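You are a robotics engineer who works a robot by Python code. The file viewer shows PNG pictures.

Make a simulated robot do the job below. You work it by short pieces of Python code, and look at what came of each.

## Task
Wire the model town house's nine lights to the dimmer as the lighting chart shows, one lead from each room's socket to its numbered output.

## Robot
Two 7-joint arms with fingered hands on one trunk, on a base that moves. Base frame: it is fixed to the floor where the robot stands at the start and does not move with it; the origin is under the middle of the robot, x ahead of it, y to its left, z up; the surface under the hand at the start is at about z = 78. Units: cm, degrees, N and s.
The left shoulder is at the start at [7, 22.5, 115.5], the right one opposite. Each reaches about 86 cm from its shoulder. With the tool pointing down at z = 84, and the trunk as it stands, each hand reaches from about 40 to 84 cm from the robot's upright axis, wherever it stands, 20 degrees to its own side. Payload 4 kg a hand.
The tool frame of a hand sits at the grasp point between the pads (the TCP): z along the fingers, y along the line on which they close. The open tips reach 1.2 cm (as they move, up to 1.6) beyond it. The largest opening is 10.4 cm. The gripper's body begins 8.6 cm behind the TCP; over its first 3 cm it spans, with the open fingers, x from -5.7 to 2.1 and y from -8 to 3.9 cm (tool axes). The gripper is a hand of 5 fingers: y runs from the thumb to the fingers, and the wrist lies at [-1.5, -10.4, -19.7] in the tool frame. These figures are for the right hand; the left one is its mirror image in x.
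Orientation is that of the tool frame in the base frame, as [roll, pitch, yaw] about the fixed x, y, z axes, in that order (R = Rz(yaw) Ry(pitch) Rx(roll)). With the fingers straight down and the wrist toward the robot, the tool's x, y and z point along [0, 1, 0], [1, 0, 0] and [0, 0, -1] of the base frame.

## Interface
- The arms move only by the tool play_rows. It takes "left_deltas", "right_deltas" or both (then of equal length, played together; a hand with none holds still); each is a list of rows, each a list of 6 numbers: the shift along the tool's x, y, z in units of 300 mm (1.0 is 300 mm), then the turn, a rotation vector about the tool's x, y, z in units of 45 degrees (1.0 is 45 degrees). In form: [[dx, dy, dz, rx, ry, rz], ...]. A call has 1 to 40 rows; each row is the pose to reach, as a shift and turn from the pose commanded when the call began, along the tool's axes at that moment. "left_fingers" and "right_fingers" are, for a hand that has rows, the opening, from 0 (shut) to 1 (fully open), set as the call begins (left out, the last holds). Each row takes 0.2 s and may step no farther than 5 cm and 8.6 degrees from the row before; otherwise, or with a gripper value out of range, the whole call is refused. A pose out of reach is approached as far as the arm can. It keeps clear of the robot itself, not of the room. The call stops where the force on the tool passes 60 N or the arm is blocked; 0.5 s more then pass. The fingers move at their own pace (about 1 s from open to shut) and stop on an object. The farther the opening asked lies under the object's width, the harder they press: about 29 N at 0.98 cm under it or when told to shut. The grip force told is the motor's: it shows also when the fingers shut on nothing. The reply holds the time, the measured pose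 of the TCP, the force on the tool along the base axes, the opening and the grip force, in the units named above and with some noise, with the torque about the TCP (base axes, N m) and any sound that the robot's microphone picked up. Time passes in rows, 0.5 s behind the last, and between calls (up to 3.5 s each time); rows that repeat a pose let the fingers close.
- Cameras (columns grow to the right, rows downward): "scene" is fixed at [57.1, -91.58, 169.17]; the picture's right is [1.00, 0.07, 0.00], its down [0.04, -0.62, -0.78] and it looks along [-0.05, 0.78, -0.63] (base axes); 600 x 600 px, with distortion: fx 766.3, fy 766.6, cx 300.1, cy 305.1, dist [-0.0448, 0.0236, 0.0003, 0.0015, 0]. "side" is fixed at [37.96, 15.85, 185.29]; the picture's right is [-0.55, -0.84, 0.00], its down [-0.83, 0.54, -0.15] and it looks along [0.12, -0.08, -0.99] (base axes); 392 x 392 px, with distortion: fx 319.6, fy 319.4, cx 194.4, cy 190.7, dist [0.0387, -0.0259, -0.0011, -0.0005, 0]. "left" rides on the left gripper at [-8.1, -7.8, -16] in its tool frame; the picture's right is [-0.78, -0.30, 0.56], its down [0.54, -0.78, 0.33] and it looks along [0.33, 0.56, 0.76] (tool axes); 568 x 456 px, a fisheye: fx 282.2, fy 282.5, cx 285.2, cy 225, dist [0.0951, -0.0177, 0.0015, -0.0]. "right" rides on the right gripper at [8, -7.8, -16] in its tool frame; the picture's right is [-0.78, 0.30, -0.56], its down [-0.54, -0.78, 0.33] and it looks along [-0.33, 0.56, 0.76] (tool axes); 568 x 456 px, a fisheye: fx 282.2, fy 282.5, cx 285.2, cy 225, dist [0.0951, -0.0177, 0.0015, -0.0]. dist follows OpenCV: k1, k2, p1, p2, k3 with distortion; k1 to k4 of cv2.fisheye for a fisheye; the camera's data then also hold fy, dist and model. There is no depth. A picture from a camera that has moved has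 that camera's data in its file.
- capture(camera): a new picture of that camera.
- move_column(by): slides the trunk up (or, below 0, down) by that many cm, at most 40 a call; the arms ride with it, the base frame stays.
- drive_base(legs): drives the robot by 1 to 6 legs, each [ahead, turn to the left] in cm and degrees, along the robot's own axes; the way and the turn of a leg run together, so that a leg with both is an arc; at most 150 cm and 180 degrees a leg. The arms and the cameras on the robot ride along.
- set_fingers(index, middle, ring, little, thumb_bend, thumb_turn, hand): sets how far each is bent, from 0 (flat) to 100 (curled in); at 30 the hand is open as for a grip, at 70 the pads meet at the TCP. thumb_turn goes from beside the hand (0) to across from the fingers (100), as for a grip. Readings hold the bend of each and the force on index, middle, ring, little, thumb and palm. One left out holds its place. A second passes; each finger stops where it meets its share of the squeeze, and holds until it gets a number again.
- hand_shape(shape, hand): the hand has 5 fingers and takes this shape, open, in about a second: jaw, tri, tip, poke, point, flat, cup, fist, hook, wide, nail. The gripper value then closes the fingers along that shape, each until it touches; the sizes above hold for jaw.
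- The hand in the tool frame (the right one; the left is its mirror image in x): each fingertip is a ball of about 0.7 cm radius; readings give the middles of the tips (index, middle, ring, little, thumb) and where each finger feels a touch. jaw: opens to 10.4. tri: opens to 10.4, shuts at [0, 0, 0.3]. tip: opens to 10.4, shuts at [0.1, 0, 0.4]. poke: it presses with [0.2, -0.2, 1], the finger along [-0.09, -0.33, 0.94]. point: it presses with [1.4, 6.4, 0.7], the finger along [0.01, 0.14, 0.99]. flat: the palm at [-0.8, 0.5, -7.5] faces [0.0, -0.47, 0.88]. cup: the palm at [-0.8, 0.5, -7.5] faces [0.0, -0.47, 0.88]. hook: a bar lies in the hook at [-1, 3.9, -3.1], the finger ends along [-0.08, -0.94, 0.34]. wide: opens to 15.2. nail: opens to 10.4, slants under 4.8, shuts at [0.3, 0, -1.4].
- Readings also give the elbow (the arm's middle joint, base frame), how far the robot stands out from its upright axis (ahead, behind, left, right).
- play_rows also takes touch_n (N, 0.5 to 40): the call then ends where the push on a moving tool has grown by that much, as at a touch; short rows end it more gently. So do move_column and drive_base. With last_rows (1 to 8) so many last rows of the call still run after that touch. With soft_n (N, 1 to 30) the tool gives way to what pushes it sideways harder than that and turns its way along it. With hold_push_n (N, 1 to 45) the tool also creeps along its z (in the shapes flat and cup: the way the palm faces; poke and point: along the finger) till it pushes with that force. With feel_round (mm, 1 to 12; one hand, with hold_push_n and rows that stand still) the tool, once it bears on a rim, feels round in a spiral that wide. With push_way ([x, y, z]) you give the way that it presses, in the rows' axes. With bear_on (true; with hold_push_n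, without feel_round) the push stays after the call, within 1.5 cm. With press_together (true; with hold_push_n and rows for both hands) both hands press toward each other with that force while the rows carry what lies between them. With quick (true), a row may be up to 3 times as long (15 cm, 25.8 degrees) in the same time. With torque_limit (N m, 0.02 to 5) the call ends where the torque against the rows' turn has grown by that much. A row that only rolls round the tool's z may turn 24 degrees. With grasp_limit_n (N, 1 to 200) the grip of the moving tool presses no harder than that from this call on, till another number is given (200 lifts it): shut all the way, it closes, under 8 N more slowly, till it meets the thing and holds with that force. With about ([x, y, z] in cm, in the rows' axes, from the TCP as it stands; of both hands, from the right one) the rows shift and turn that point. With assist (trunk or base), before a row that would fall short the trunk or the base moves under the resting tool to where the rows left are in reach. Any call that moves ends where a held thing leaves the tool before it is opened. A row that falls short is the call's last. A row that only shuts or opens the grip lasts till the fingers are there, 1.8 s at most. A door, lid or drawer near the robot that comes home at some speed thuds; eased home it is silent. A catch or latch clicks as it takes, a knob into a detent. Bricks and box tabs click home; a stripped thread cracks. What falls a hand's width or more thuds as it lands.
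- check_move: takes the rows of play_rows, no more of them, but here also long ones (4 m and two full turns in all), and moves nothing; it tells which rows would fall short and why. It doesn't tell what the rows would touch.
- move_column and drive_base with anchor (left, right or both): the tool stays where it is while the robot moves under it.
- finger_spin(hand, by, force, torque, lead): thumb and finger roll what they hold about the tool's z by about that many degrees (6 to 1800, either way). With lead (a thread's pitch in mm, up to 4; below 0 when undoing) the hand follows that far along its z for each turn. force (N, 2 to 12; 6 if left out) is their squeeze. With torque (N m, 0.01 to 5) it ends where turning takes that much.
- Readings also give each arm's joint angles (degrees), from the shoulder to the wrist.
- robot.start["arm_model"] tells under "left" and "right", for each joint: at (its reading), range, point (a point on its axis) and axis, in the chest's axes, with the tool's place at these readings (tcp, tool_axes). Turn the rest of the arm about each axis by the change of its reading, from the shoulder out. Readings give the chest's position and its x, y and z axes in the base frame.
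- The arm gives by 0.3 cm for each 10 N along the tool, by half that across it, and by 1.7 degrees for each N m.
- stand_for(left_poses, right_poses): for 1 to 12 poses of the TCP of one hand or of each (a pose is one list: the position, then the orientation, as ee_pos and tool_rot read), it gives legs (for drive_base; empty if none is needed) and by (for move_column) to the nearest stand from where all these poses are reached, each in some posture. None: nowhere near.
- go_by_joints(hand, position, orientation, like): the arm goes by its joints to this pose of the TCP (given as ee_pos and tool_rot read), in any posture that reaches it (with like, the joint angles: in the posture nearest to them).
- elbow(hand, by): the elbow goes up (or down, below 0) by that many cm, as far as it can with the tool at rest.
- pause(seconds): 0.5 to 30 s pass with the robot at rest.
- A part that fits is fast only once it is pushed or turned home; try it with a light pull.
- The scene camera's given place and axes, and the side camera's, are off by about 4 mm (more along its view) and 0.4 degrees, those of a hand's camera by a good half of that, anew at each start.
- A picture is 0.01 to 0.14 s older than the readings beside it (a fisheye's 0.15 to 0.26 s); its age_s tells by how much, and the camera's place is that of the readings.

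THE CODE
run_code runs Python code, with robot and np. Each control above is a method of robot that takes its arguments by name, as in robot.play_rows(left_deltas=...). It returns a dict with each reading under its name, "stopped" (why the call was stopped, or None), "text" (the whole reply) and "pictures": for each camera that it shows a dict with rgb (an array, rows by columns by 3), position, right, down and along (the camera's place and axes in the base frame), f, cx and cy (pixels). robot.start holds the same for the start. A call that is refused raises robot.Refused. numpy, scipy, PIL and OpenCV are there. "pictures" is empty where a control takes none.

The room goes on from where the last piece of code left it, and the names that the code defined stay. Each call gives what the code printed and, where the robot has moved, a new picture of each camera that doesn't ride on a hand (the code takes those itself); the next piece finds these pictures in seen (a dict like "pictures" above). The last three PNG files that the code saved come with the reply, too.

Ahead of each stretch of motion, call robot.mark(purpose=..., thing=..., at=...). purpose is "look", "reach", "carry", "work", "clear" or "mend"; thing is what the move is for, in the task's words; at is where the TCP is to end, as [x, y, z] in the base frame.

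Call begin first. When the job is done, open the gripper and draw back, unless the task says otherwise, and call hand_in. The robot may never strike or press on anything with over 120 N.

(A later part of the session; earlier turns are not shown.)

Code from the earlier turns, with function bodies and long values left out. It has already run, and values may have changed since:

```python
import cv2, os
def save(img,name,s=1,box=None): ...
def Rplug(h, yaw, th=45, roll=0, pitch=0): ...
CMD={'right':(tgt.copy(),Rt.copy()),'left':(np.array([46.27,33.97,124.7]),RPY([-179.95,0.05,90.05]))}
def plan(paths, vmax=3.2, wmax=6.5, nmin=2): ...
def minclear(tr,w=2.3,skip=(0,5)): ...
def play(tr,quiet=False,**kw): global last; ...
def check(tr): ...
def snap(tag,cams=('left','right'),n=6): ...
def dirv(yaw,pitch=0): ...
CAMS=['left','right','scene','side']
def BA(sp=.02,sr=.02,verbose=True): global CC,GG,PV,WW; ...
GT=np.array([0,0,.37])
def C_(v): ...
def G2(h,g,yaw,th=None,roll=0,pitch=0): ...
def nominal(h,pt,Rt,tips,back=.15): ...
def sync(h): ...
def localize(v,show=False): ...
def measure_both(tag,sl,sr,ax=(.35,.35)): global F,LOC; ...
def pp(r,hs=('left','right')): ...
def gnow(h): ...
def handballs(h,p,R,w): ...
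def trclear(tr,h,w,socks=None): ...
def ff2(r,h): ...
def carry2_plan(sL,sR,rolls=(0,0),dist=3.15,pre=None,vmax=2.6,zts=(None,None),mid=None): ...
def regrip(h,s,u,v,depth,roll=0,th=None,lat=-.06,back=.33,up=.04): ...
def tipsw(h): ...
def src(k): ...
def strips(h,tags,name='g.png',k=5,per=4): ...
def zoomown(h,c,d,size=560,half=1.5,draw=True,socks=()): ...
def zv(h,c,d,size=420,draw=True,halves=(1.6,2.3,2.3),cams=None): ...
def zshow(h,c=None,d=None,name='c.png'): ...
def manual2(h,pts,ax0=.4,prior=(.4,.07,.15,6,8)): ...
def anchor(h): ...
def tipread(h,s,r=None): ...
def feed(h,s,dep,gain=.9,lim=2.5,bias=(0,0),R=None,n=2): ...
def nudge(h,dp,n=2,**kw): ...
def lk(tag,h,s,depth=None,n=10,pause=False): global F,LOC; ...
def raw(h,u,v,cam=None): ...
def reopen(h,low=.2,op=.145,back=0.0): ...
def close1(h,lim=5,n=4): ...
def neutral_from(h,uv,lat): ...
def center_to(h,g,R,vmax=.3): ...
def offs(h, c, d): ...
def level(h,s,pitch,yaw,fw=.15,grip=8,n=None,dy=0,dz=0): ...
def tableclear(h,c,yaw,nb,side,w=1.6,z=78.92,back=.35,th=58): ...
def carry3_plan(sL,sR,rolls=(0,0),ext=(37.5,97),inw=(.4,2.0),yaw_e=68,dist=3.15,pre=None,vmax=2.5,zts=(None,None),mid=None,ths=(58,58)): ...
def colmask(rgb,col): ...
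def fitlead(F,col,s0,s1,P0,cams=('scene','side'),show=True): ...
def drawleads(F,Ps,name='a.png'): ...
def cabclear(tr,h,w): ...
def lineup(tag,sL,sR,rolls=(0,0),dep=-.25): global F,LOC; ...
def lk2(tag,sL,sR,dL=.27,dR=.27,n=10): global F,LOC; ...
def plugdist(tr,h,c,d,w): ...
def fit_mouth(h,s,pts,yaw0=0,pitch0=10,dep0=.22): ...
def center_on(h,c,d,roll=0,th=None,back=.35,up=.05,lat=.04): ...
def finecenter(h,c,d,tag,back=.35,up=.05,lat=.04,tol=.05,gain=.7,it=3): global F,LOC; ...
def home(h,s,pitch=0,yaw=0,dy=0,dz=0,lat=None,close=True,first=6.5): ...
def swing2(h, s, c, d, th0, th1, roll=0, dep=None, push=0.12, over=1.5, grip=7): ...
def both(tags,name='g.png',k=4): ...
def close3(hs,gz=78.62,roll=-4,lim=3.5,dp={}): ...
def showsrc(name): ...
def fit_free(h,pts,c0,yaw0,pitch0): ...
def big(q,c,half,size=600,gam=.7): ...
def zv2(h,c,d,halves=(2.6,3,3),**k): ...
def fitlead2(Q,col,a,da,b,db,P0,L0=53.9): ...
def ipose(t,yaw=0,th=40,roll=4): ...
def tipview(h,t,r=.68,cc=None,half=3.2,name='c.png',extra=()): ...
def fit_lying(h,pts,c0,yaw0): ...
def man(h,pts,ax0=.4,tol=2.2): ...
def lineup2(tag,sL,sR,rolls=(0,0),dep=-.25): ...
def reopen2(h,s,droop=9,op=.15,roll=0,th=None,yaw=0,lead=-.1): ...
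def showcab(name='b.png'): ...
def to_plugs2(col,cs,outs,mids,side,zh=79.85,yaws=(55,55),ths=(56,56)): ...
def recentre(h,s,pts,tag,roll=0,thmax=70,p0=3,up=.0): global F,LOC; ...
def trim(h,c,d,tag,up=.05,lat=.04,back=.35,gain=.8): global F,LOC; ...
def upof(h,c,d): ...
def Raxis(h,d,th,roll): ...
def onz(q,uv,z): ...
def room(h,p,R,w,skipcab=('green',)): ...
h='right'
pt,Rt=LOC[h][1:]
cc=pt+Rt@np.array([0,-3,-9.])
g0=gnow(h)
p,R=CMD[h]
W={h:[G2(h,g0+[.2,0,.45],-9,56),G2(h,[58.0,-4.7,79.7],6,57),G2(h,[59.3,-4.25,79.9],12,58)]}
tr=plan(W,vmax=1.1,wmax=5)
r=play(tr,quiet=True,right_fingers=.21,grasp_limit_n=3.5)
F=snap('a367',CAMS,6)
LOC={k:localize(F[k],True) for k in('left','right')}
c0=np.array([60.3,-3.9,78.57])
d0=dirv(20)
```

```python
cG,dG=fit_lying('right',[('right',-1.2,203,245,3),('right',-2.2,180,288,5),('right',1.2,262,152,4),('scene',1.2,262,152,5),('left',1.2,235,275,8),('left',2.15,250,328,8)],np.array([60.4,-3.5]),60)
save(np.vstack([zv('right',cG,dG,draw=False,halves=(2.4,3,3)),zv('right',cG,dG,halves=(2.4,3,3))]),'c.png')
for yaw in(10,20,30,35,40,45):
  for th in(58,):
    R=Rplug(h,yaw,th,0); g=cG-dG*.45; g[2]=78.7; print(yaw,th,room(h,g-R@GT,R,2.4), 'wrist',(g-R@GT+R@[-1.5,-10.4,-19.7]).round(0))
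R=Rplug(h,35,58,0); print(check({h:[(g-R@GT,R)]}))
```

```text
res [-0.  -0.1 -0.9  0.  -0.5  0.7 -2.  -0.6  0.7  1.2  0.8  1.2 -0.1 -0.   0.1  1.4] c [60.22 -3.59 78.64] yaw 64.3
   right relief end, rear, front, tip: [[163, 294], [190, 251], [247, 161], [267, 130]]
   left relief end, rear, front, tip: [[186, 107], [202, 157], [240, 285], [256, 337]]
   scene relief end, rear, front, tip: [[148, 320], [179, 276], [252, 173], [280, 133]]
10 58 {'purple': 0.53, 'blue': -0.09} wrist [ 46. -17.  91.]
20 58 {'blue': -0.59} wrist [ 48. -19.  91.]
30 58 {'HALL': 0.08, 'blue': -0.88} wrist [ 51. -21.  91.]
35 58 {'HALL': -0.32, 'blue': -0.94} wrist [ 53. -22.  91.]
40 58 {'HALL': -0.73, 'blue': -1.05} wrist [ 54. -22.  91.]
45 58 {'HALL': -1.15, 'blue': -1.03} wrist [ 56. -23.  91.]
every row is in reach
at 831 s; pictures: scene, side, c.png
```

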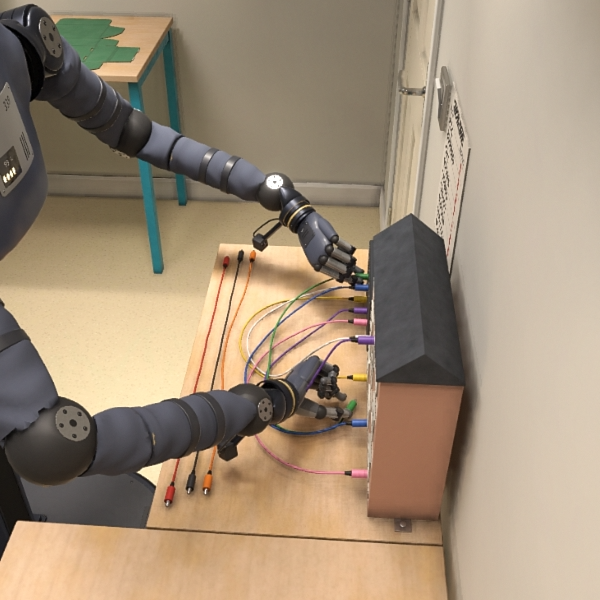

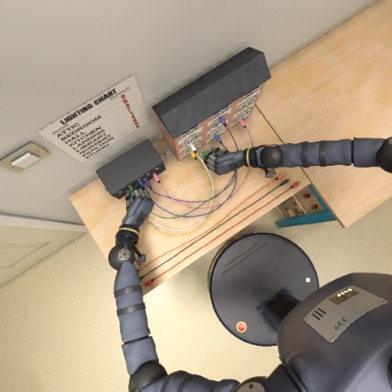

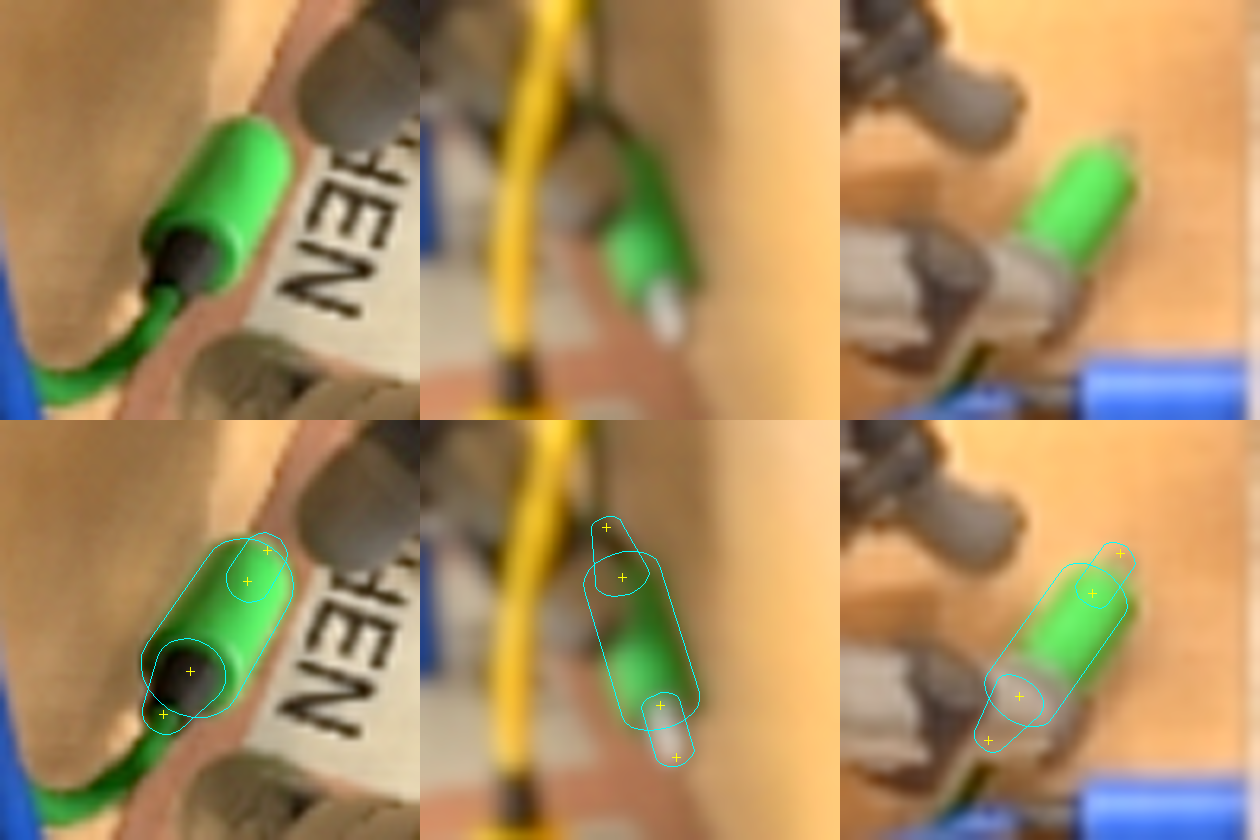

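```python
sync(h); g=cG+[.04,-.02,0]-dG*.25
for th in(58,63):
    R=Rplug(h,26,th,0); print(th,room(h,np.r_[g[:2],78.72]-R@GT,R,2.5),room(h,np.r_[g[:2],79.8]-R@GT,R,2.5))
W={h:[G2(h,[g[0]-.1,g[1]-.05,79.85],23,58),G2(h,[g[0],g[1],79.3],26,58),G2(h,[g[0],g[1],78.78],26,58)]}
tr=plan(W,vmax=.5,wmax=4); tr[h].append(tr[h][-1]); print(len(tr[h]),check(tr))
B=np.array([cG+dG*s for s in np.linspace(-1.2,1.2,9)]); print([round((np.linalg.norm(handballs(h,p,R,2.5)[0][:,None]-B[None],axis=2)-handballs(h,p,R,2.5)[1][:,None]-.57).min(),2) for p,R in tr[h]])
r=play(tr,quiet=True,right_fingers=.25); pp(r,[h])
F=snap('a368',('left','right','scene'),6); LOC={k:localize(F[k],True) for k in('left','right')}
print(LOC[h][1]+LOC[h][2]@GT,gnow(h)); offs(h,cG,dG); save(np.vstack([zv('right',cG,dG,draw=False,halves=(2.4,3,3)),zv('right',cG,dG,halves=(2.4,3,3))]),'c.png')
```

```text
58 {'HALL': 0.35, 'blue': -0.76} {'HALL': 0.34, 'blue': 0.01}
63 {'HALL': 0.55, 'blue': -1.0} {'HALL': 0.34, 'blue': -0.27}
8 every row is in reach
[np.float64(0.62), np.float64(0.59), np.float64(0.59), np.float64(0.56), np.float64(0.31), np.float64(0.2), np.float64(0.16), np.float64(0.16)]
right pos [60.0, -3.99, 78.92] w 2.62 g 0.0 ff 0.0 0.0 ang None tips [-0.02, 2.01, 0.45] [-0.04, -2.07, 0.28] F [0.1, 0.3, 1.5] None
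  localize left [-0.02  0.01  0.01  0.   -0.01  0.  ] 11 pts, median err 0.22 max 0.9
  localize right [-0.03 -0.02  0.01  0.01 -0.01  0.01] 1 pts, median err 0.04 max 0.0
[60.21596506 -3.82603833 78.76483112] [60.14820778 -3.83315544 78.78      ]
   plug from G: across 0.08 (want .04) up -0.10 (want -.05) pinch behind middle 0.21
   right relief end, rear, front, tip: [[183, 257], [200, 235], [235, 191], [247, 175]]
   left relief end, rear, front, tip: [[180, 109], [195, 159], [234, 287], [250, 339]]
   scene relief end, rear, front, tip: [[148, 320], [179, 276], [252, 173], [280, 133]]
at 833 s; pictures: scene, side, c.png
```

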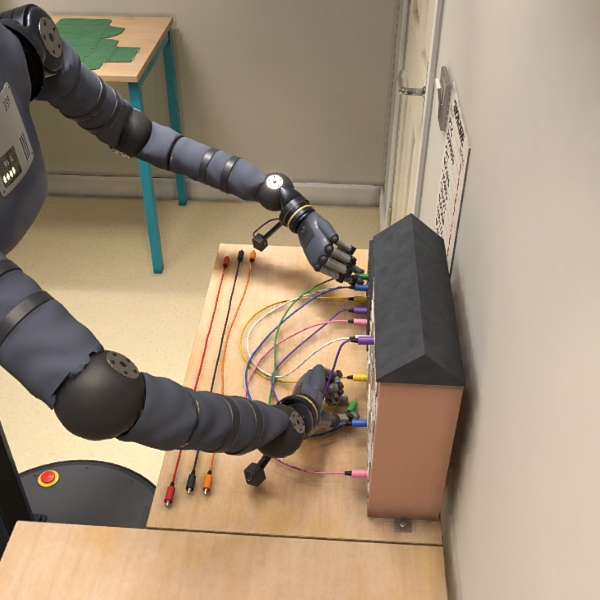

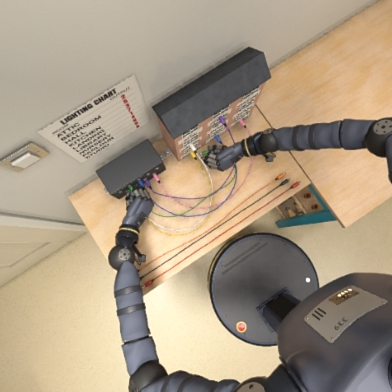

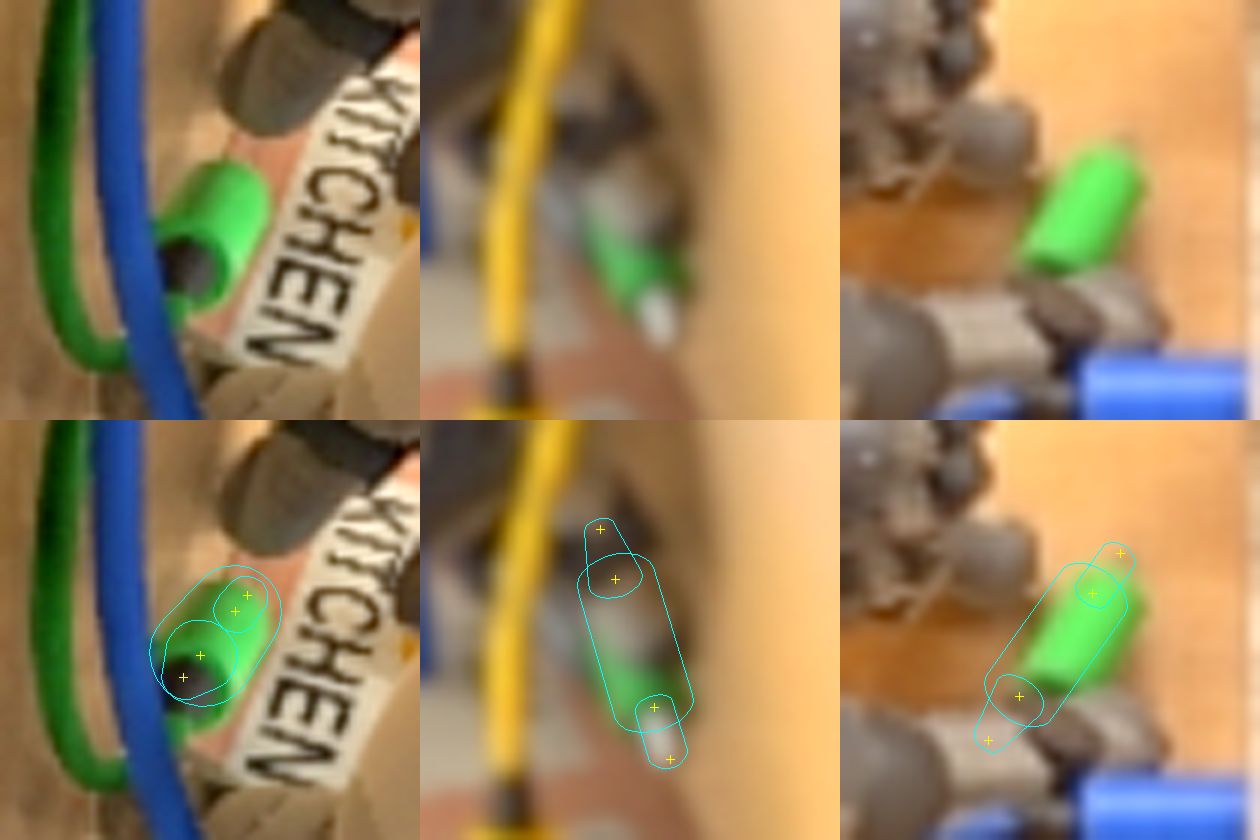

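```python
r=close3([h],gz=78.62,roll=-3,dp={h:(.08,-.08,0)})
F=snap('a369',('left','right','scene'),5); LOC={k:localize(F[k],True) for k in('left','right')}
q,pt,Rt=LOC[h]; c1,d1=nominal(h,pt,Rt,F[h]['tips'],.3); print(LOC[h][1],CMD[h][0],r['right_ee_pos']); zshow(h,c1,d1)
```

```text
right pos [59.97, -4.13, 78.83] w 0.68 g 2.7 ff 2.7 2.6 ang [39, 22] tips [0.18, 0.8, 0.37] [-0.1, -1.12, 0.34] F [0.08, -0.34, 2.33] None
  localize left [-0.02  0.01 -0.01  0.01 -0.01  0.  ] 11 pts, median err 0.22 max 0.9
  localize right [ 0.04  0.09 -0.03 -0.03  0.01 -0.01] 1 pts, median err 0.15 max 0.1
[59.97970846 -4.10789655 78.9418204 ] [59.95068452 -4.05992957 78.8309703 ] [59.97, -4.13, 78.83]
   right relief end, rear, front, tip: [[226, 109], [223, 168], [216, 290], [213, 331]]
   left relief end, rear, front, tip: [[189, 34], [202, 122], [234, 331], [246, 413]]
   scene relief end, rear, front, tip: [[46, 283], [125, 258], [312, 201], [386, 178]]
at 835 s; pictures: scene, side, c.png
```

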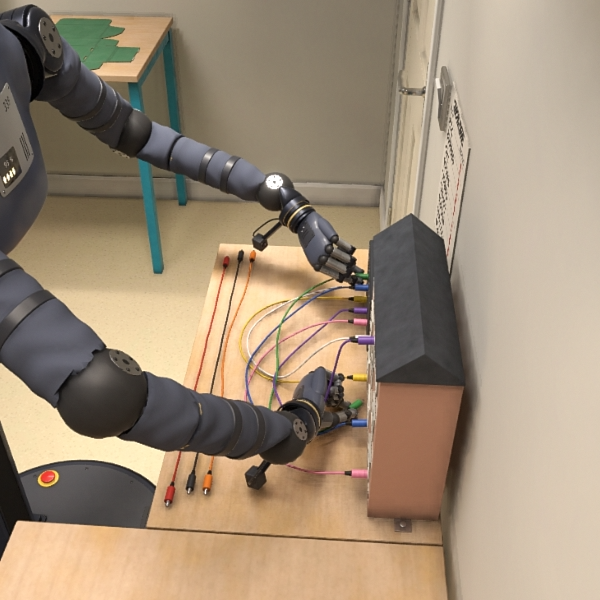

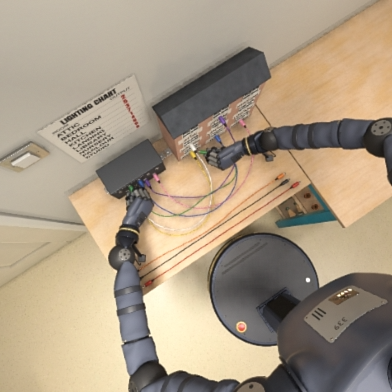

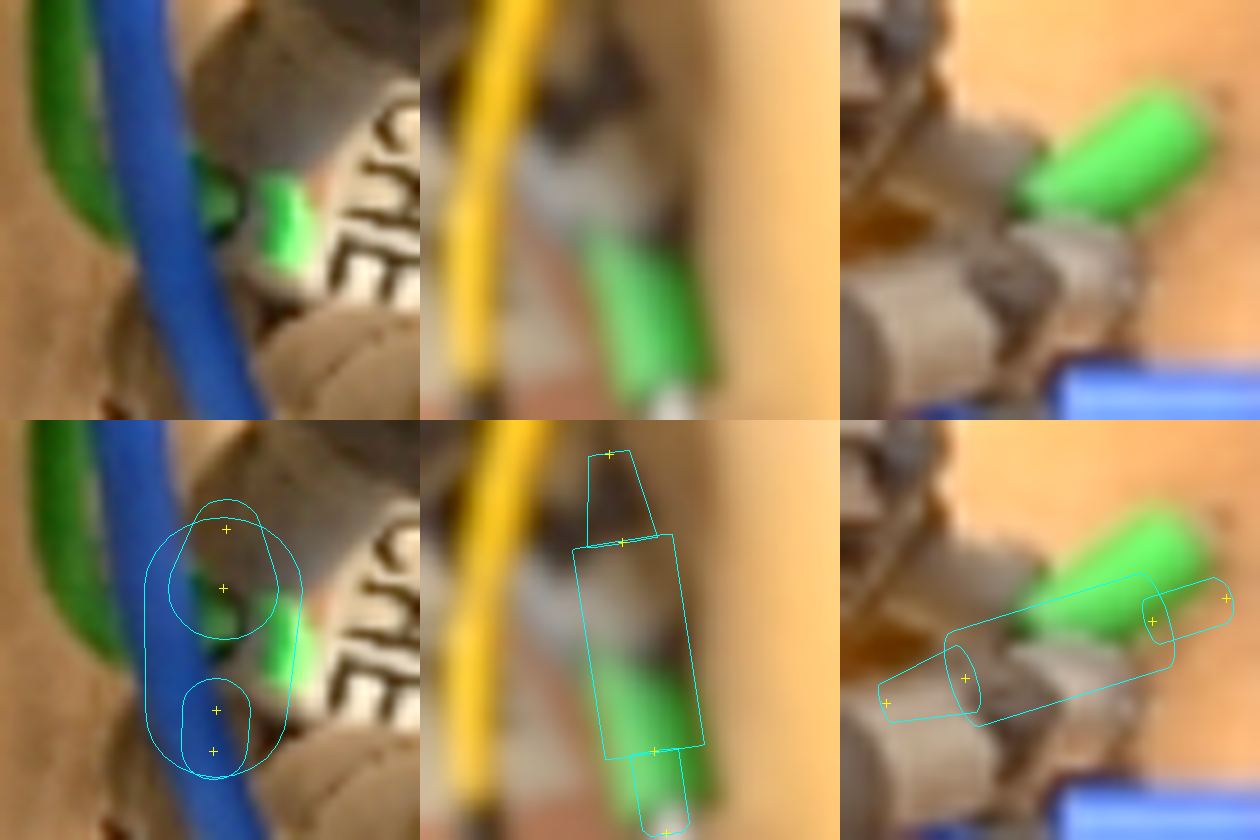

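```python
c0=np.array([61.1,-3.1,78.57]); d0=dirv(45)
save(np.vstack([zv('right',c0,d0,draw=False,halves=(2.4,3,3)),zv('right',c0,d0,halves=(2.4,3,3))]),'c.png')
```

```text
right relief end, rear, front, tip: [[204, 202], [209, 210], [221, 228], [225, 235]]
   left relief end, rear, front, tip: [[191, 76], [205, 139], [239, 296], [252, 358]]
   scene relief end, rear, front, tip: [[113, 289], [162, 256], [279, 179], [324, 149]]
at 835 s; pictures: c.png
```

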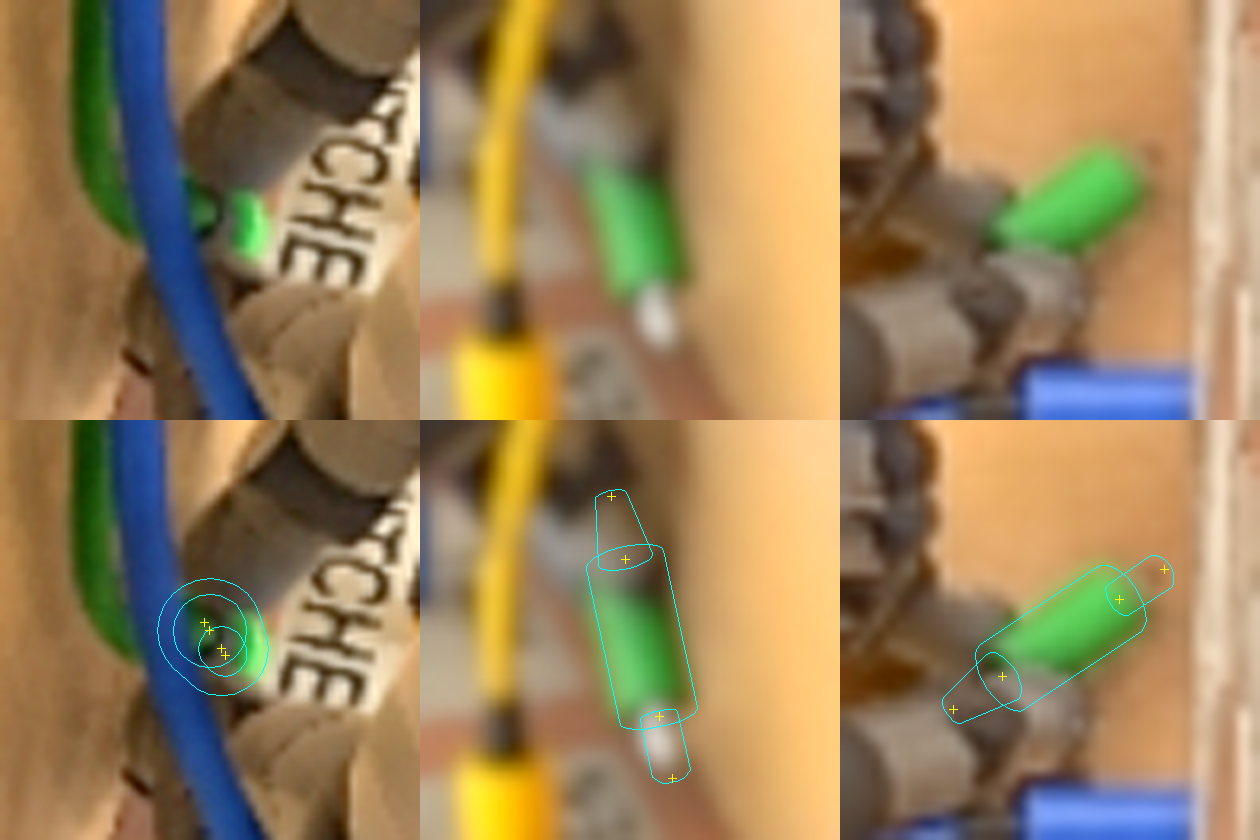

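```python
g0=gnow(h); print(g0)
W={h:[G2(h,g0+[-1.1,.2,.1],28,58,roll=-2),G2(h,g0+[-2.2,.6,.1],34,58,roll=-2)]}
tr=plan(W,vmax=.7,wmax=3); print(len(tr[h]),check(tr),[room(h,p,R,.7) for p,R in tr[h][::2]])
robot.mark(purpose='mend',thing='slide the green plug clear and re-grip it on its body',at=list(tr[h][-1][0]))
r=play(tr,quiet=True); pp(r,[h])
F=snap('a370',('left','right','scene'),4); LOC={k:localize(F[k]) for k in('left','right')}
d0=dirv(48); c0=LOC[h][1]+LOC[h][2]@GT+d0*1.2; c0[2]=78.57; print(c0)
save(np.vstack([zv('right',c0,d0,draw=False,halves=(2.4,3,3)),zv('right',c0,d0,halves=(2.4,3,3))]),'c.png')
```

```text
[60.22820778 -3.91315544 78.63516888]
5 every row is in reach [{'blue': -0.78}, {'blue': -0.49}, {'blue': -0.36}]
right pos [57.81, -3.5, 79.07] w 0.71 g 3.2 ff 1.9 2.4 ang [-3, 26] tips [0.2, 0.8, 0.43] [-0.08, -1.05, 0.26] F [0.0, -0.1, 0.5] None
[58.95593226 -2.47385774 78.57      ]
   right relief end, rear, front, tip: [[205, 184], [209, 201], [219, 236], [222, 248]]
   left relief end, rear, front, tip: [[188, 78], [203, 140], [238, 291], [252, 352]]
   scene relief end, rear, front, tip: [[117, 299], [164, 265], [275, 184], [319, 152]]
at 836 s; pictures: scene, side, c.png
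```

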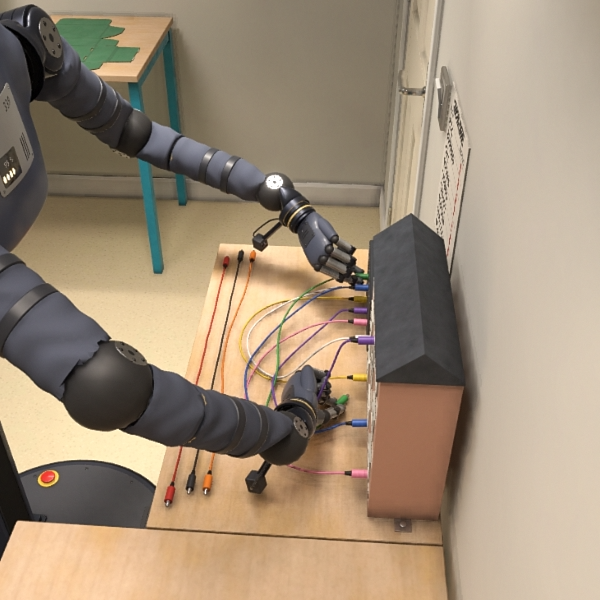

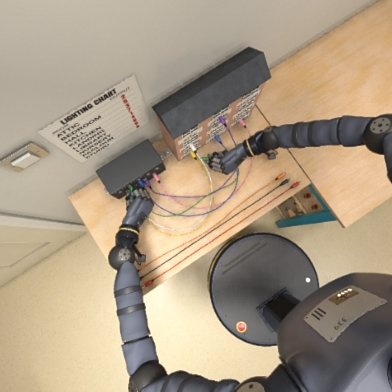

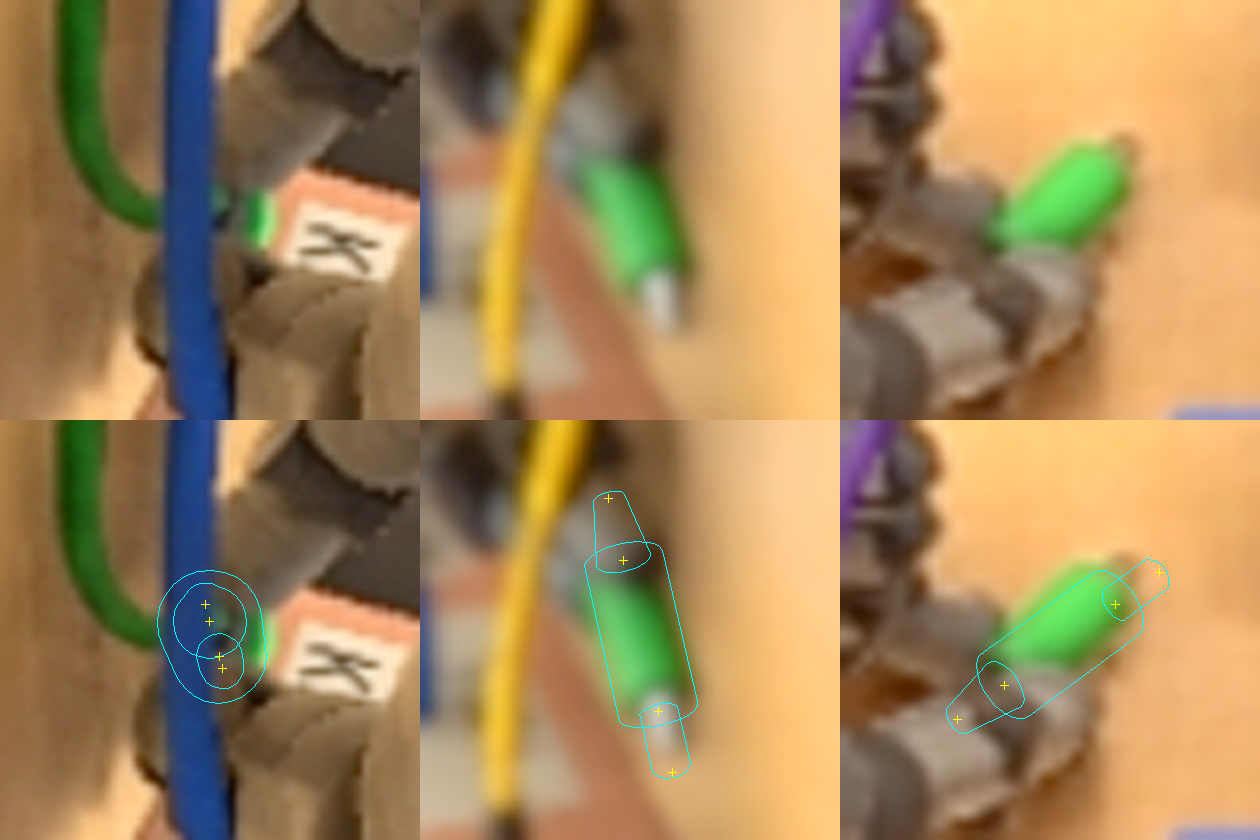

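```python
g0=gnow(h); p,R=CMD[h]; g1=np.r_[(g0+dirv(58)*.95)[:2],78.85]
pe,Re=G2(h,g1,41,58,roll=-2); pm,Rm=G2(h,(g0+g1)/2+[0,0,.05],37.5,58,roll=-2)
tr={h:[(p,R),(p+[0,0,.05],R),(pm,Rm),(pe,Re),(pe,Re)]}; print(check(tr),room(h,pe,Re,2.1))
r=play(tr,quiet=True,right_fingers=.2); pp(r,[h])
F=snap('a371',('left','right','scene'),6); LOC={k:localize(F[k]) for k in('left','right')}
d0=dirv(60); c0=np.array([58.75,-2.4,78.57])
save(np.vstack([zv('right',c0,d0,draw=False,halves=(2.0,3,3)),zv('right',c0,d0,halves=(2.0,3,3))]),'c.png')
```

```text
every row is in reach {'blue': -0.25}
right pos [58.36, -2.81, 79.15] w 1.8 g 0.0 ff 0.0 0.3 ang None tips [-0.03, 1.71, 0.32] [0.11, -1.94, 0.41] F [0.3, 0.2, -1.0] None
   right relief end, rear, front, tip: [[202, 198], [211, 209], [230, 231], [237, 238]]
   left relief end, rear, front, tip: [[187, 106], [202, 157], [240, 286], [255, 339]]
   scene relief end, rear, front, tip: [[139, 309], [175, 268], [259, 172], [292, 134]]
at 839 s; pictures: scene, side, c.png
```

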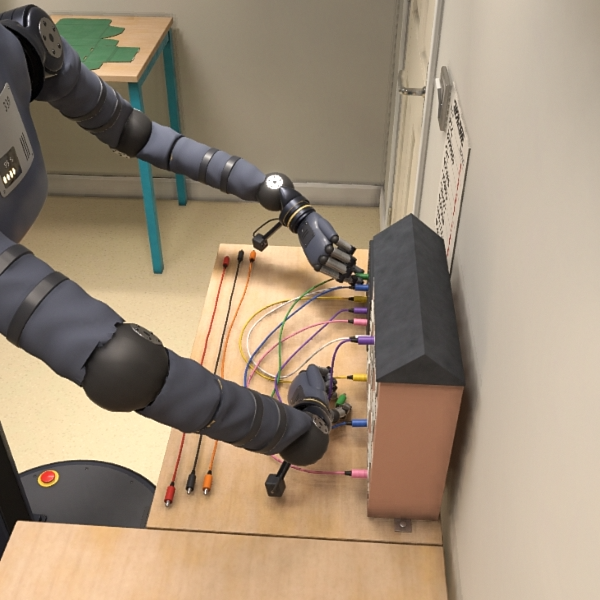

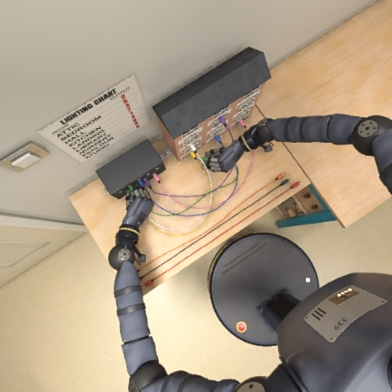

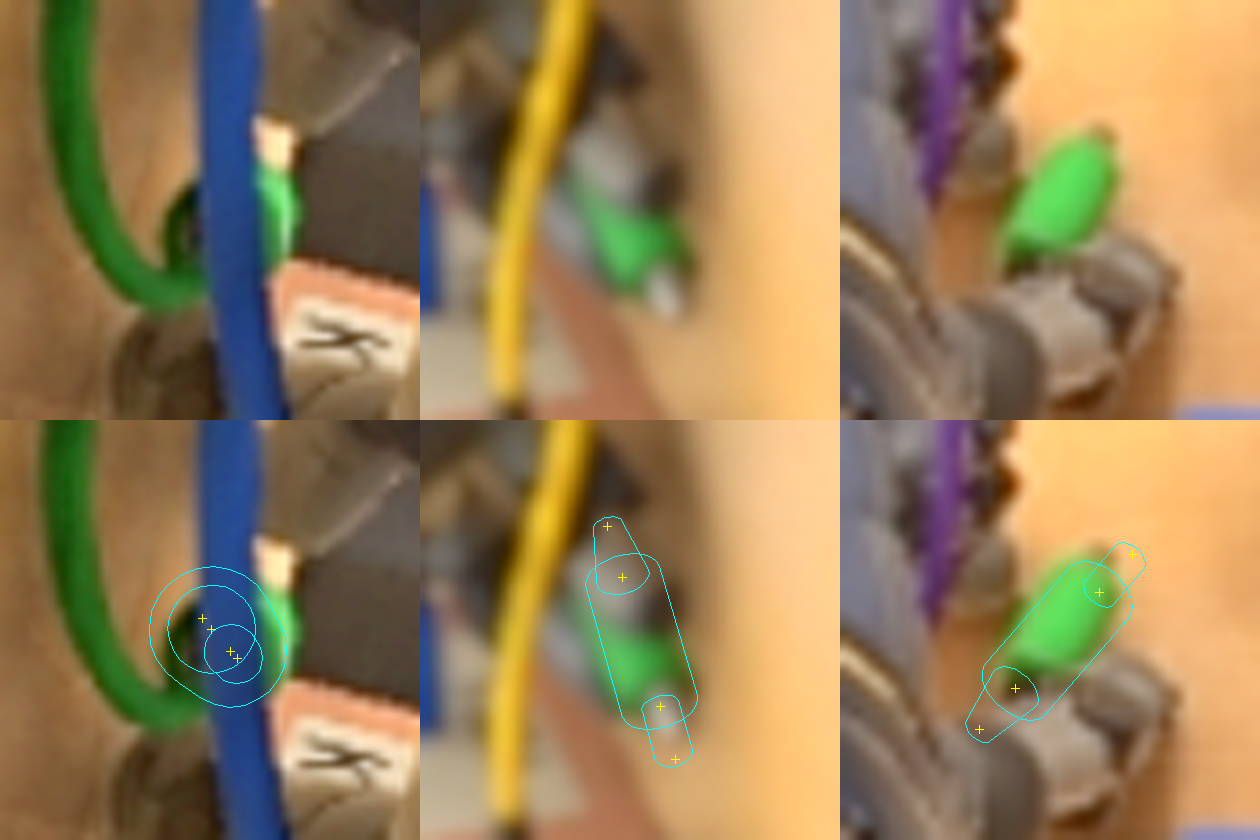

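```python
q,pt,Rt=LOC[h]; print(pt+Rt@GT,gnow(h))
g=gnow(h)+[.08,.18,0]; g[2]=78.6; pe,Re=G2(h,g,45,58,roll=-3)
r=play({h:[(pe,Re)]*6},quiet=True,grasp_limit_n=3.5,right_fingers=0.0); pp(r,[h])
F=snap('a372',('left','right','scene'),6); LOC={k:localize(F[k]) for k in('left','right')}
q,pt,Rt=LOC[h]; c1,d1=nominal(h,pt,Rt,F[h]['tips'],.2); zshow(h,c1,d1)
```

```text
[58.54951719 -2.52599066 78.89612195] [58.53163108 -2.50750975 78.85      ]
right pos [58.44, -2.5, 78.96] w 0.38 g 3.5 ff 6.5 5.3 ang [26, 11] tips [0.1, 0.91, 0.55] [-0.13, -1.35, 0.31] F [0.03, -0.18, 2.46] None
   right relief end, rear, front, tip: [[223, 114], [220, 171], [213, 289], [211, 328]]
   left relief end, rear, front, tip: [[184, 45], [202, 125], [246, 321], [263, 400]]
   scene relief end, rear, front, tip: [[83, 310], [145, 269], [294, 172], [351, 134]]
at 840 s; pictures: scene, side, c.png
```

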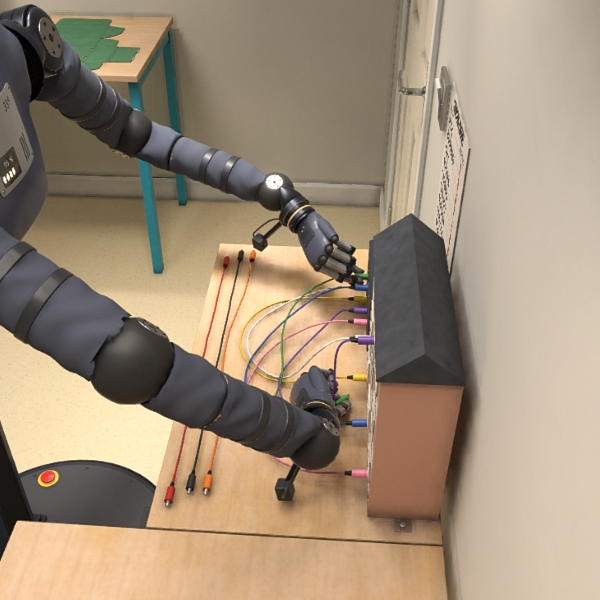

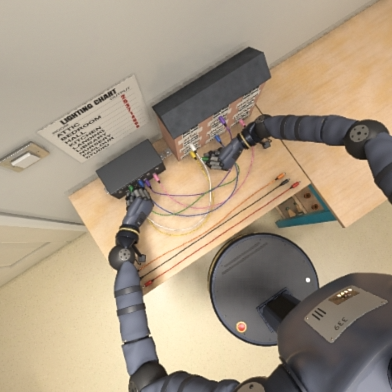

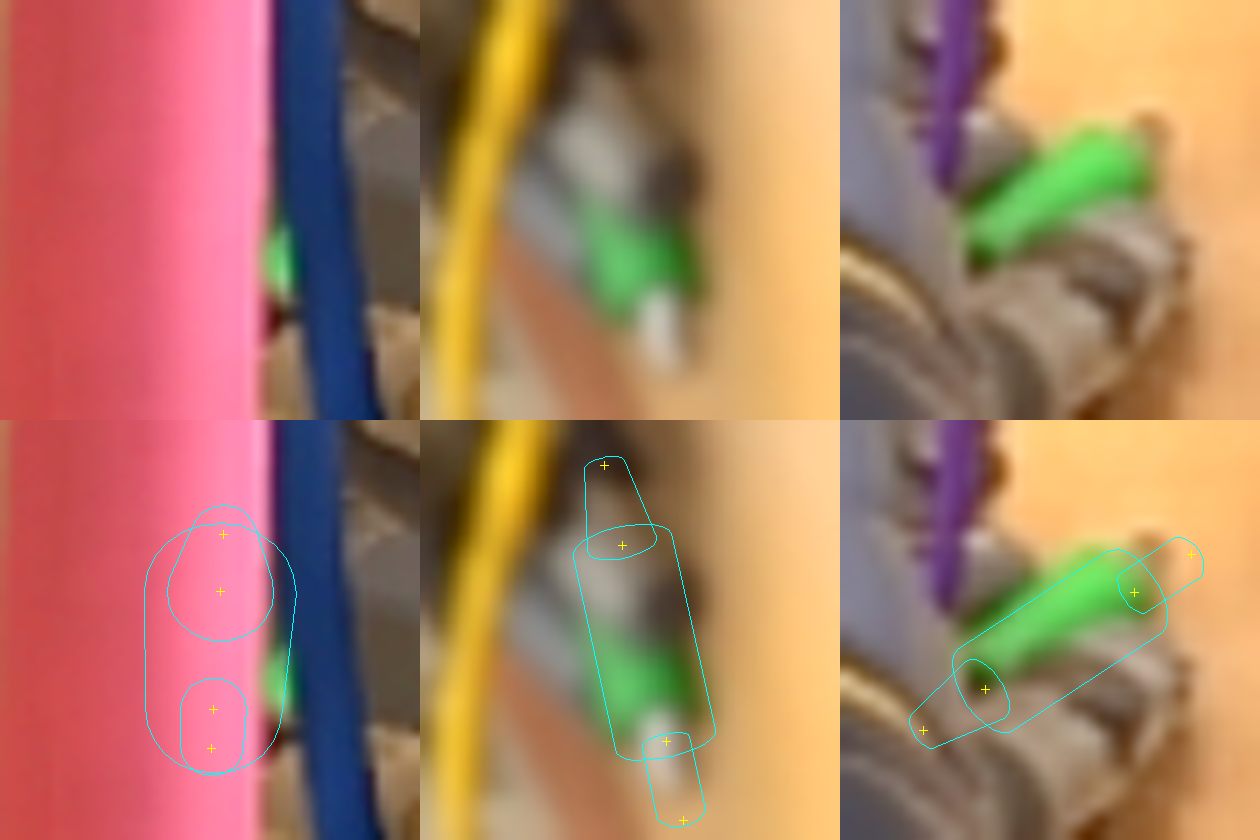

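```python
e=WW['ATTIC']+[-3.45,0,.28]
robot.mark(purpose='carry',thing='the green lead\'s plug to the attic socket',at=list(e))
g0=gnow(h)
W={h:[G2(h,g0+[0,-.05,.6],44,58,roll=-3),G2(h,[58.4,-3.3,80.3],25,58,roll=-2),G2(h,[58.3,-4.6,81.3],0,58)]}
tr=plan(W,vmax=.9,wmax=5.5); tr[h].append(tr[h][-1]); c_=check(tr); print(len(tr[h]),c_,[room(h,p,R,.8) for p,R in tr[h][::2]]); assert 'every row' in c_
r=play(tr,quiet=True,grasp_limit_n=7); pp(r,[h])
F=snap('a373',('left','right','scene'),6); LOC={k:localize(F[k],True) for k in('left','right')}
q,pt,Rt=LOC[h]; c1,d1=nominal(h,pt,Rt,F[h]['tips'],.0); zshow(h,c1,d1); showsrc('nominal'); showsrc('man'); showsrc('measure_both'); showsrc('lineup2'); showsrc('aimh')
```

```text
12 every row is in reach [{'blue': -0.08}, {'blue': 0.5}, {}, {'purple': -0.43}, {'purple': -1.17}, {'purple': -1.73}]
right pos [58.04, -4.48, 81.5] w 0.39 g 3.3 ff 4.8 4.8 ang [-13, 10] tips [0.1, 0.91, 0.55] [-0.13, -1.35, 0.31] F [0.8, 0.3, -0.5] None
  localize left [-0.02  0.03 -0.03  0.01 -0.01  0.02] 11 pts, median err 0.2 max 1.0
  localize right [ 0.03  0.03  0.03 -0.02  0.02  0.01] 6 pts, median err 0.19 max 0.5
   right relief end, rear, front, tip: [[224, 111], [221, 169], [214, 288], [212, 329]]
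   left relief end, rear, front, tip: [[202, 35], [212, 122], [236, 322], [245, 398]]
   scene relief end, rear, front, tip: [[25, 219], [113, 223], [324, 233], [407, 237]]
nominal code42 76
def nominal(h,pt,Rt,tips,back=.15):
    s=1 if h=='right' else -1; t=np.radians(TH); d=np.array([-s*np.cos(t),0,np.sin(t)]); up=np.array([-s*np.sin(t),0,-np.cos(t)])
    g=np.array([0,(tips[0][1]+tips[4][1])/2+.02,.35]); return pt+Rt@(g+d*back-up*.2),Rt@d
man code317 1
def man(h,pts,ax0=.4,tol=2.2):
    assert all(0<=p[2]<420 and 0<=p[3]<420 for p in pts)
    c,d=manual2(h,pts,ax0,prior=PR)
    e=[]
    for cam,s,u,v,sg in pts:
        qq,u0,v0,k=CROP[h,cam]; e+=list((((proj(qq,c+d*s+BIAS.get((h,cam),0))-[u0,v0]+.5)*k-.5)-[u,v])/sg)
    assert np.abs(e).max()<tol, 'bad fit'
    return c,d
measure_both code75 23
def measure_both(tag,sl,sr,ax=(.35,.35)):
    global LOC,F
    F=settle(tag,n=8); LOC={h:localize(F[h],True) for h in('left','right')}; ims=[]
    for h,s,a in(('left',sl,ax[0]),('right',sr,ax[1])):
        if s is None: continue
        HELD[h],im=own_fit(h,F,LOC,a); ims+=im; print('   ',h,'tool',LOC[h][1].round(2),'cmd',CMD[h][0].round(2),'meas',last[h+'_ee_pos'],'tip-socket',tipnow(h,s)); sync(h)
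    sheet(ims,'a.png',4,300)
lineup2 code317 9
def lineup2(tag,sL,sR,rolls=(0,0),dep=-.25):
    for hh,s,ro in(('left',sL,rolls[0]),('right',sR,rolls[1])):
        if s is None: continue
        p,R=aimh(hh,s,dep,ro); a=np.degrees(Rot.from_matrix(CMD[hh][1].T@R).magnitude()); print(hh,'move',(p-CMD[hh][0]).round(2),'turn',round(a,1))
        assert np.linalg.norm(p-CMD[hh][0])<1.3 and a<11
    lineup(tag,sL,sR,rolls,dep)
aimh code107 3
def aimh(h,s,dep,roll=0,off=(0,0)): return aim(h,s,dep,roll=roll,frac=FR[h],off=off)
at 843 s; pictures: scene, side, c.png
```

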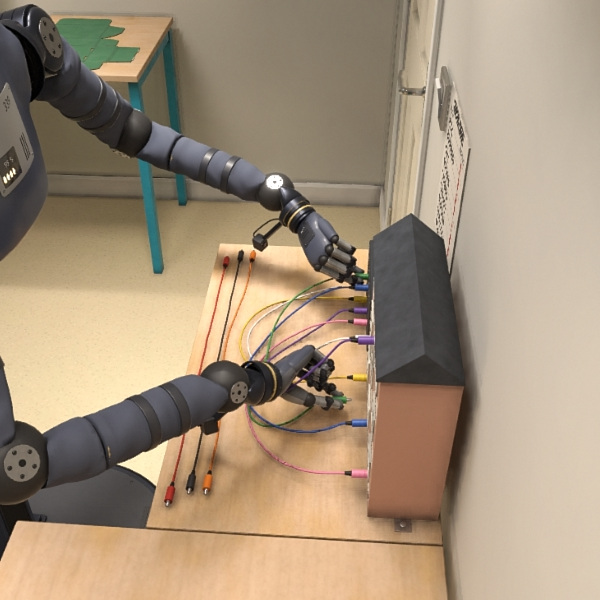

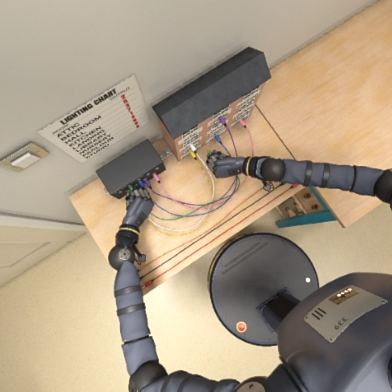

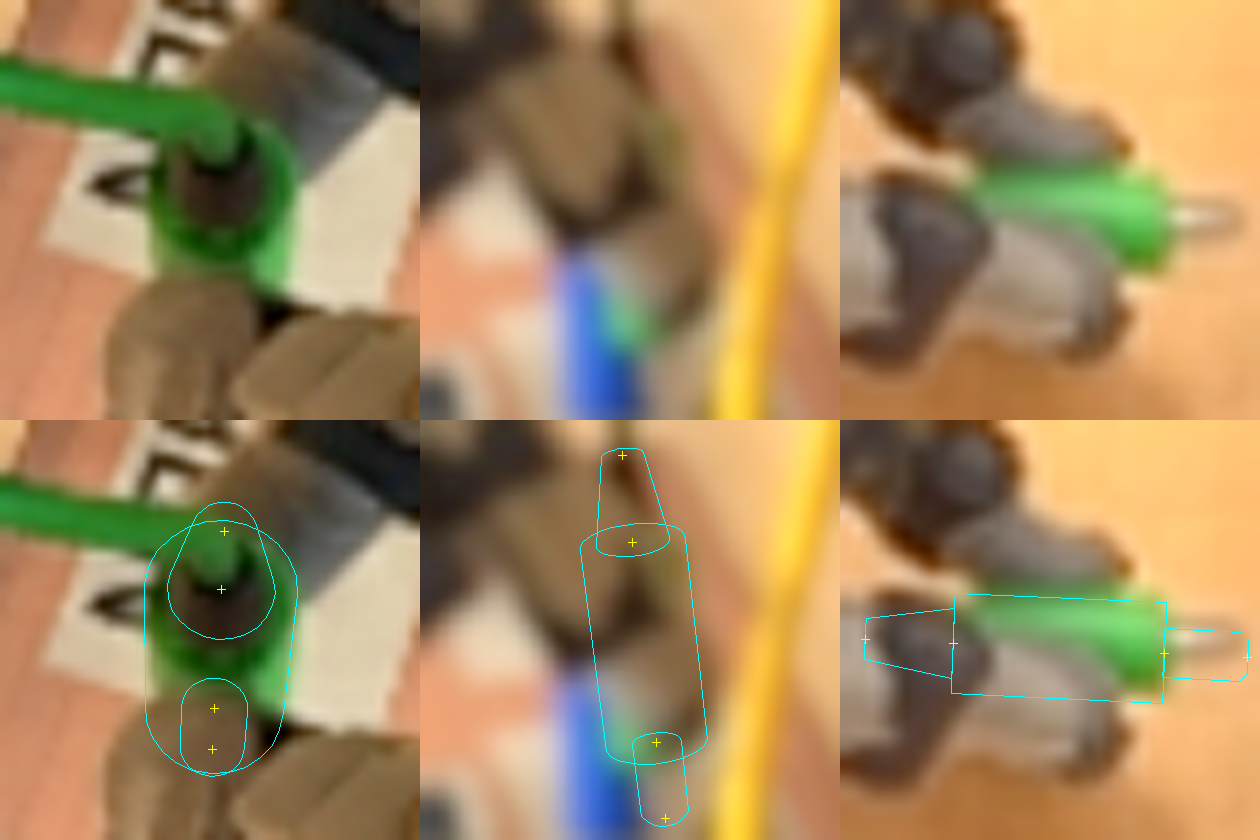

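```python
sync(h); e=WW['ATTIC']+[-2.9,0,.15]
W={h:[G2(h,[58.0,-5.3,84],-12),G2(h,[57.6,-5.6,88.5],-20),G2(h,[57.3,-4.4,94.5],-16),G2(h,[58.2,-.6,98.1],-6),G2(h,e,-3,56)]}
tr=plan(W,vmax=1.8,wmax=5); tr[h].append(tr[h][-1]); c_=check(tr); print(len(tr[h]),c_,minclear(tr,.8),trclear(tr,h,.8,['NURSERY'])); assert 'every row' in c_
r=play(tr,quiet=True,grasp_limit_n=6,right_fingers=0.0); pp(r,[h])
measure_both('gr50',None,'ATTIC',ax=(.35,.05)); zshow(h)
```

```text
17 every row is in reach {'right': {'house': (3.38, 1, 15), 'roof': (2.96, 11, 15), 'table': (3.62, 1, 0)}} (0.91, 'NURSERY', 'cable', 0)
right pos [59.62, 0.53, 98.49] w 0.39 g 3.6 ff 4.7 4.6 ang [-6, 11] tips [0.1, 0.91, 0.55] [-0.13, -1.35, 0.31] F [0.7, -0.4, 0.5] None
  localize left [-0.    0.01 -0.    0.01 -0.    0.02] 11 pts, median err 0.22 max 1.0
  localize right [ 0.01 -0.03  0.01 -0.02 -0.03  0.05] 20 pts, median err 0.23 max 0.5
  inhand right ax,lat,up,yaw,pitch [-0.21 -0.21 -0.27 -0.24 -0.3 ] sd [0.03 0.04 0.03 0.3  0.3 ]
  inhand right ax,lat,up,yaw,pitch [-0.01  0.15 -0.03 -0.44  1.52] sd [0.01 0.01 0.01 0.42 0.29]
   right ax -0.16 c [59.73  0.44 98.12] d [ 0.998 -0.061 -0.009] tip [61.88  0.31 98.1 ]
    right tool [59.62  0.49 98.54] cmd [59.81  0.65 98.51] meas [59.58, 0.52, 98.53] tip-socket [-1.14 -0.32 -0.05]
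   right relief end, rear, front, tip: [[221, 102], [221, 165], [221, 292], [221, 335]]
   left relief end, rear, front, tip: [[129, 55], [171, 134], [268, 312], [305, 379]]
   scene relief end, rear, front, tip: [[37, 208], [124, 216], [332, 234], [415, 242]]
at 847 s; pictures: scene, side, a.png, c.png
```

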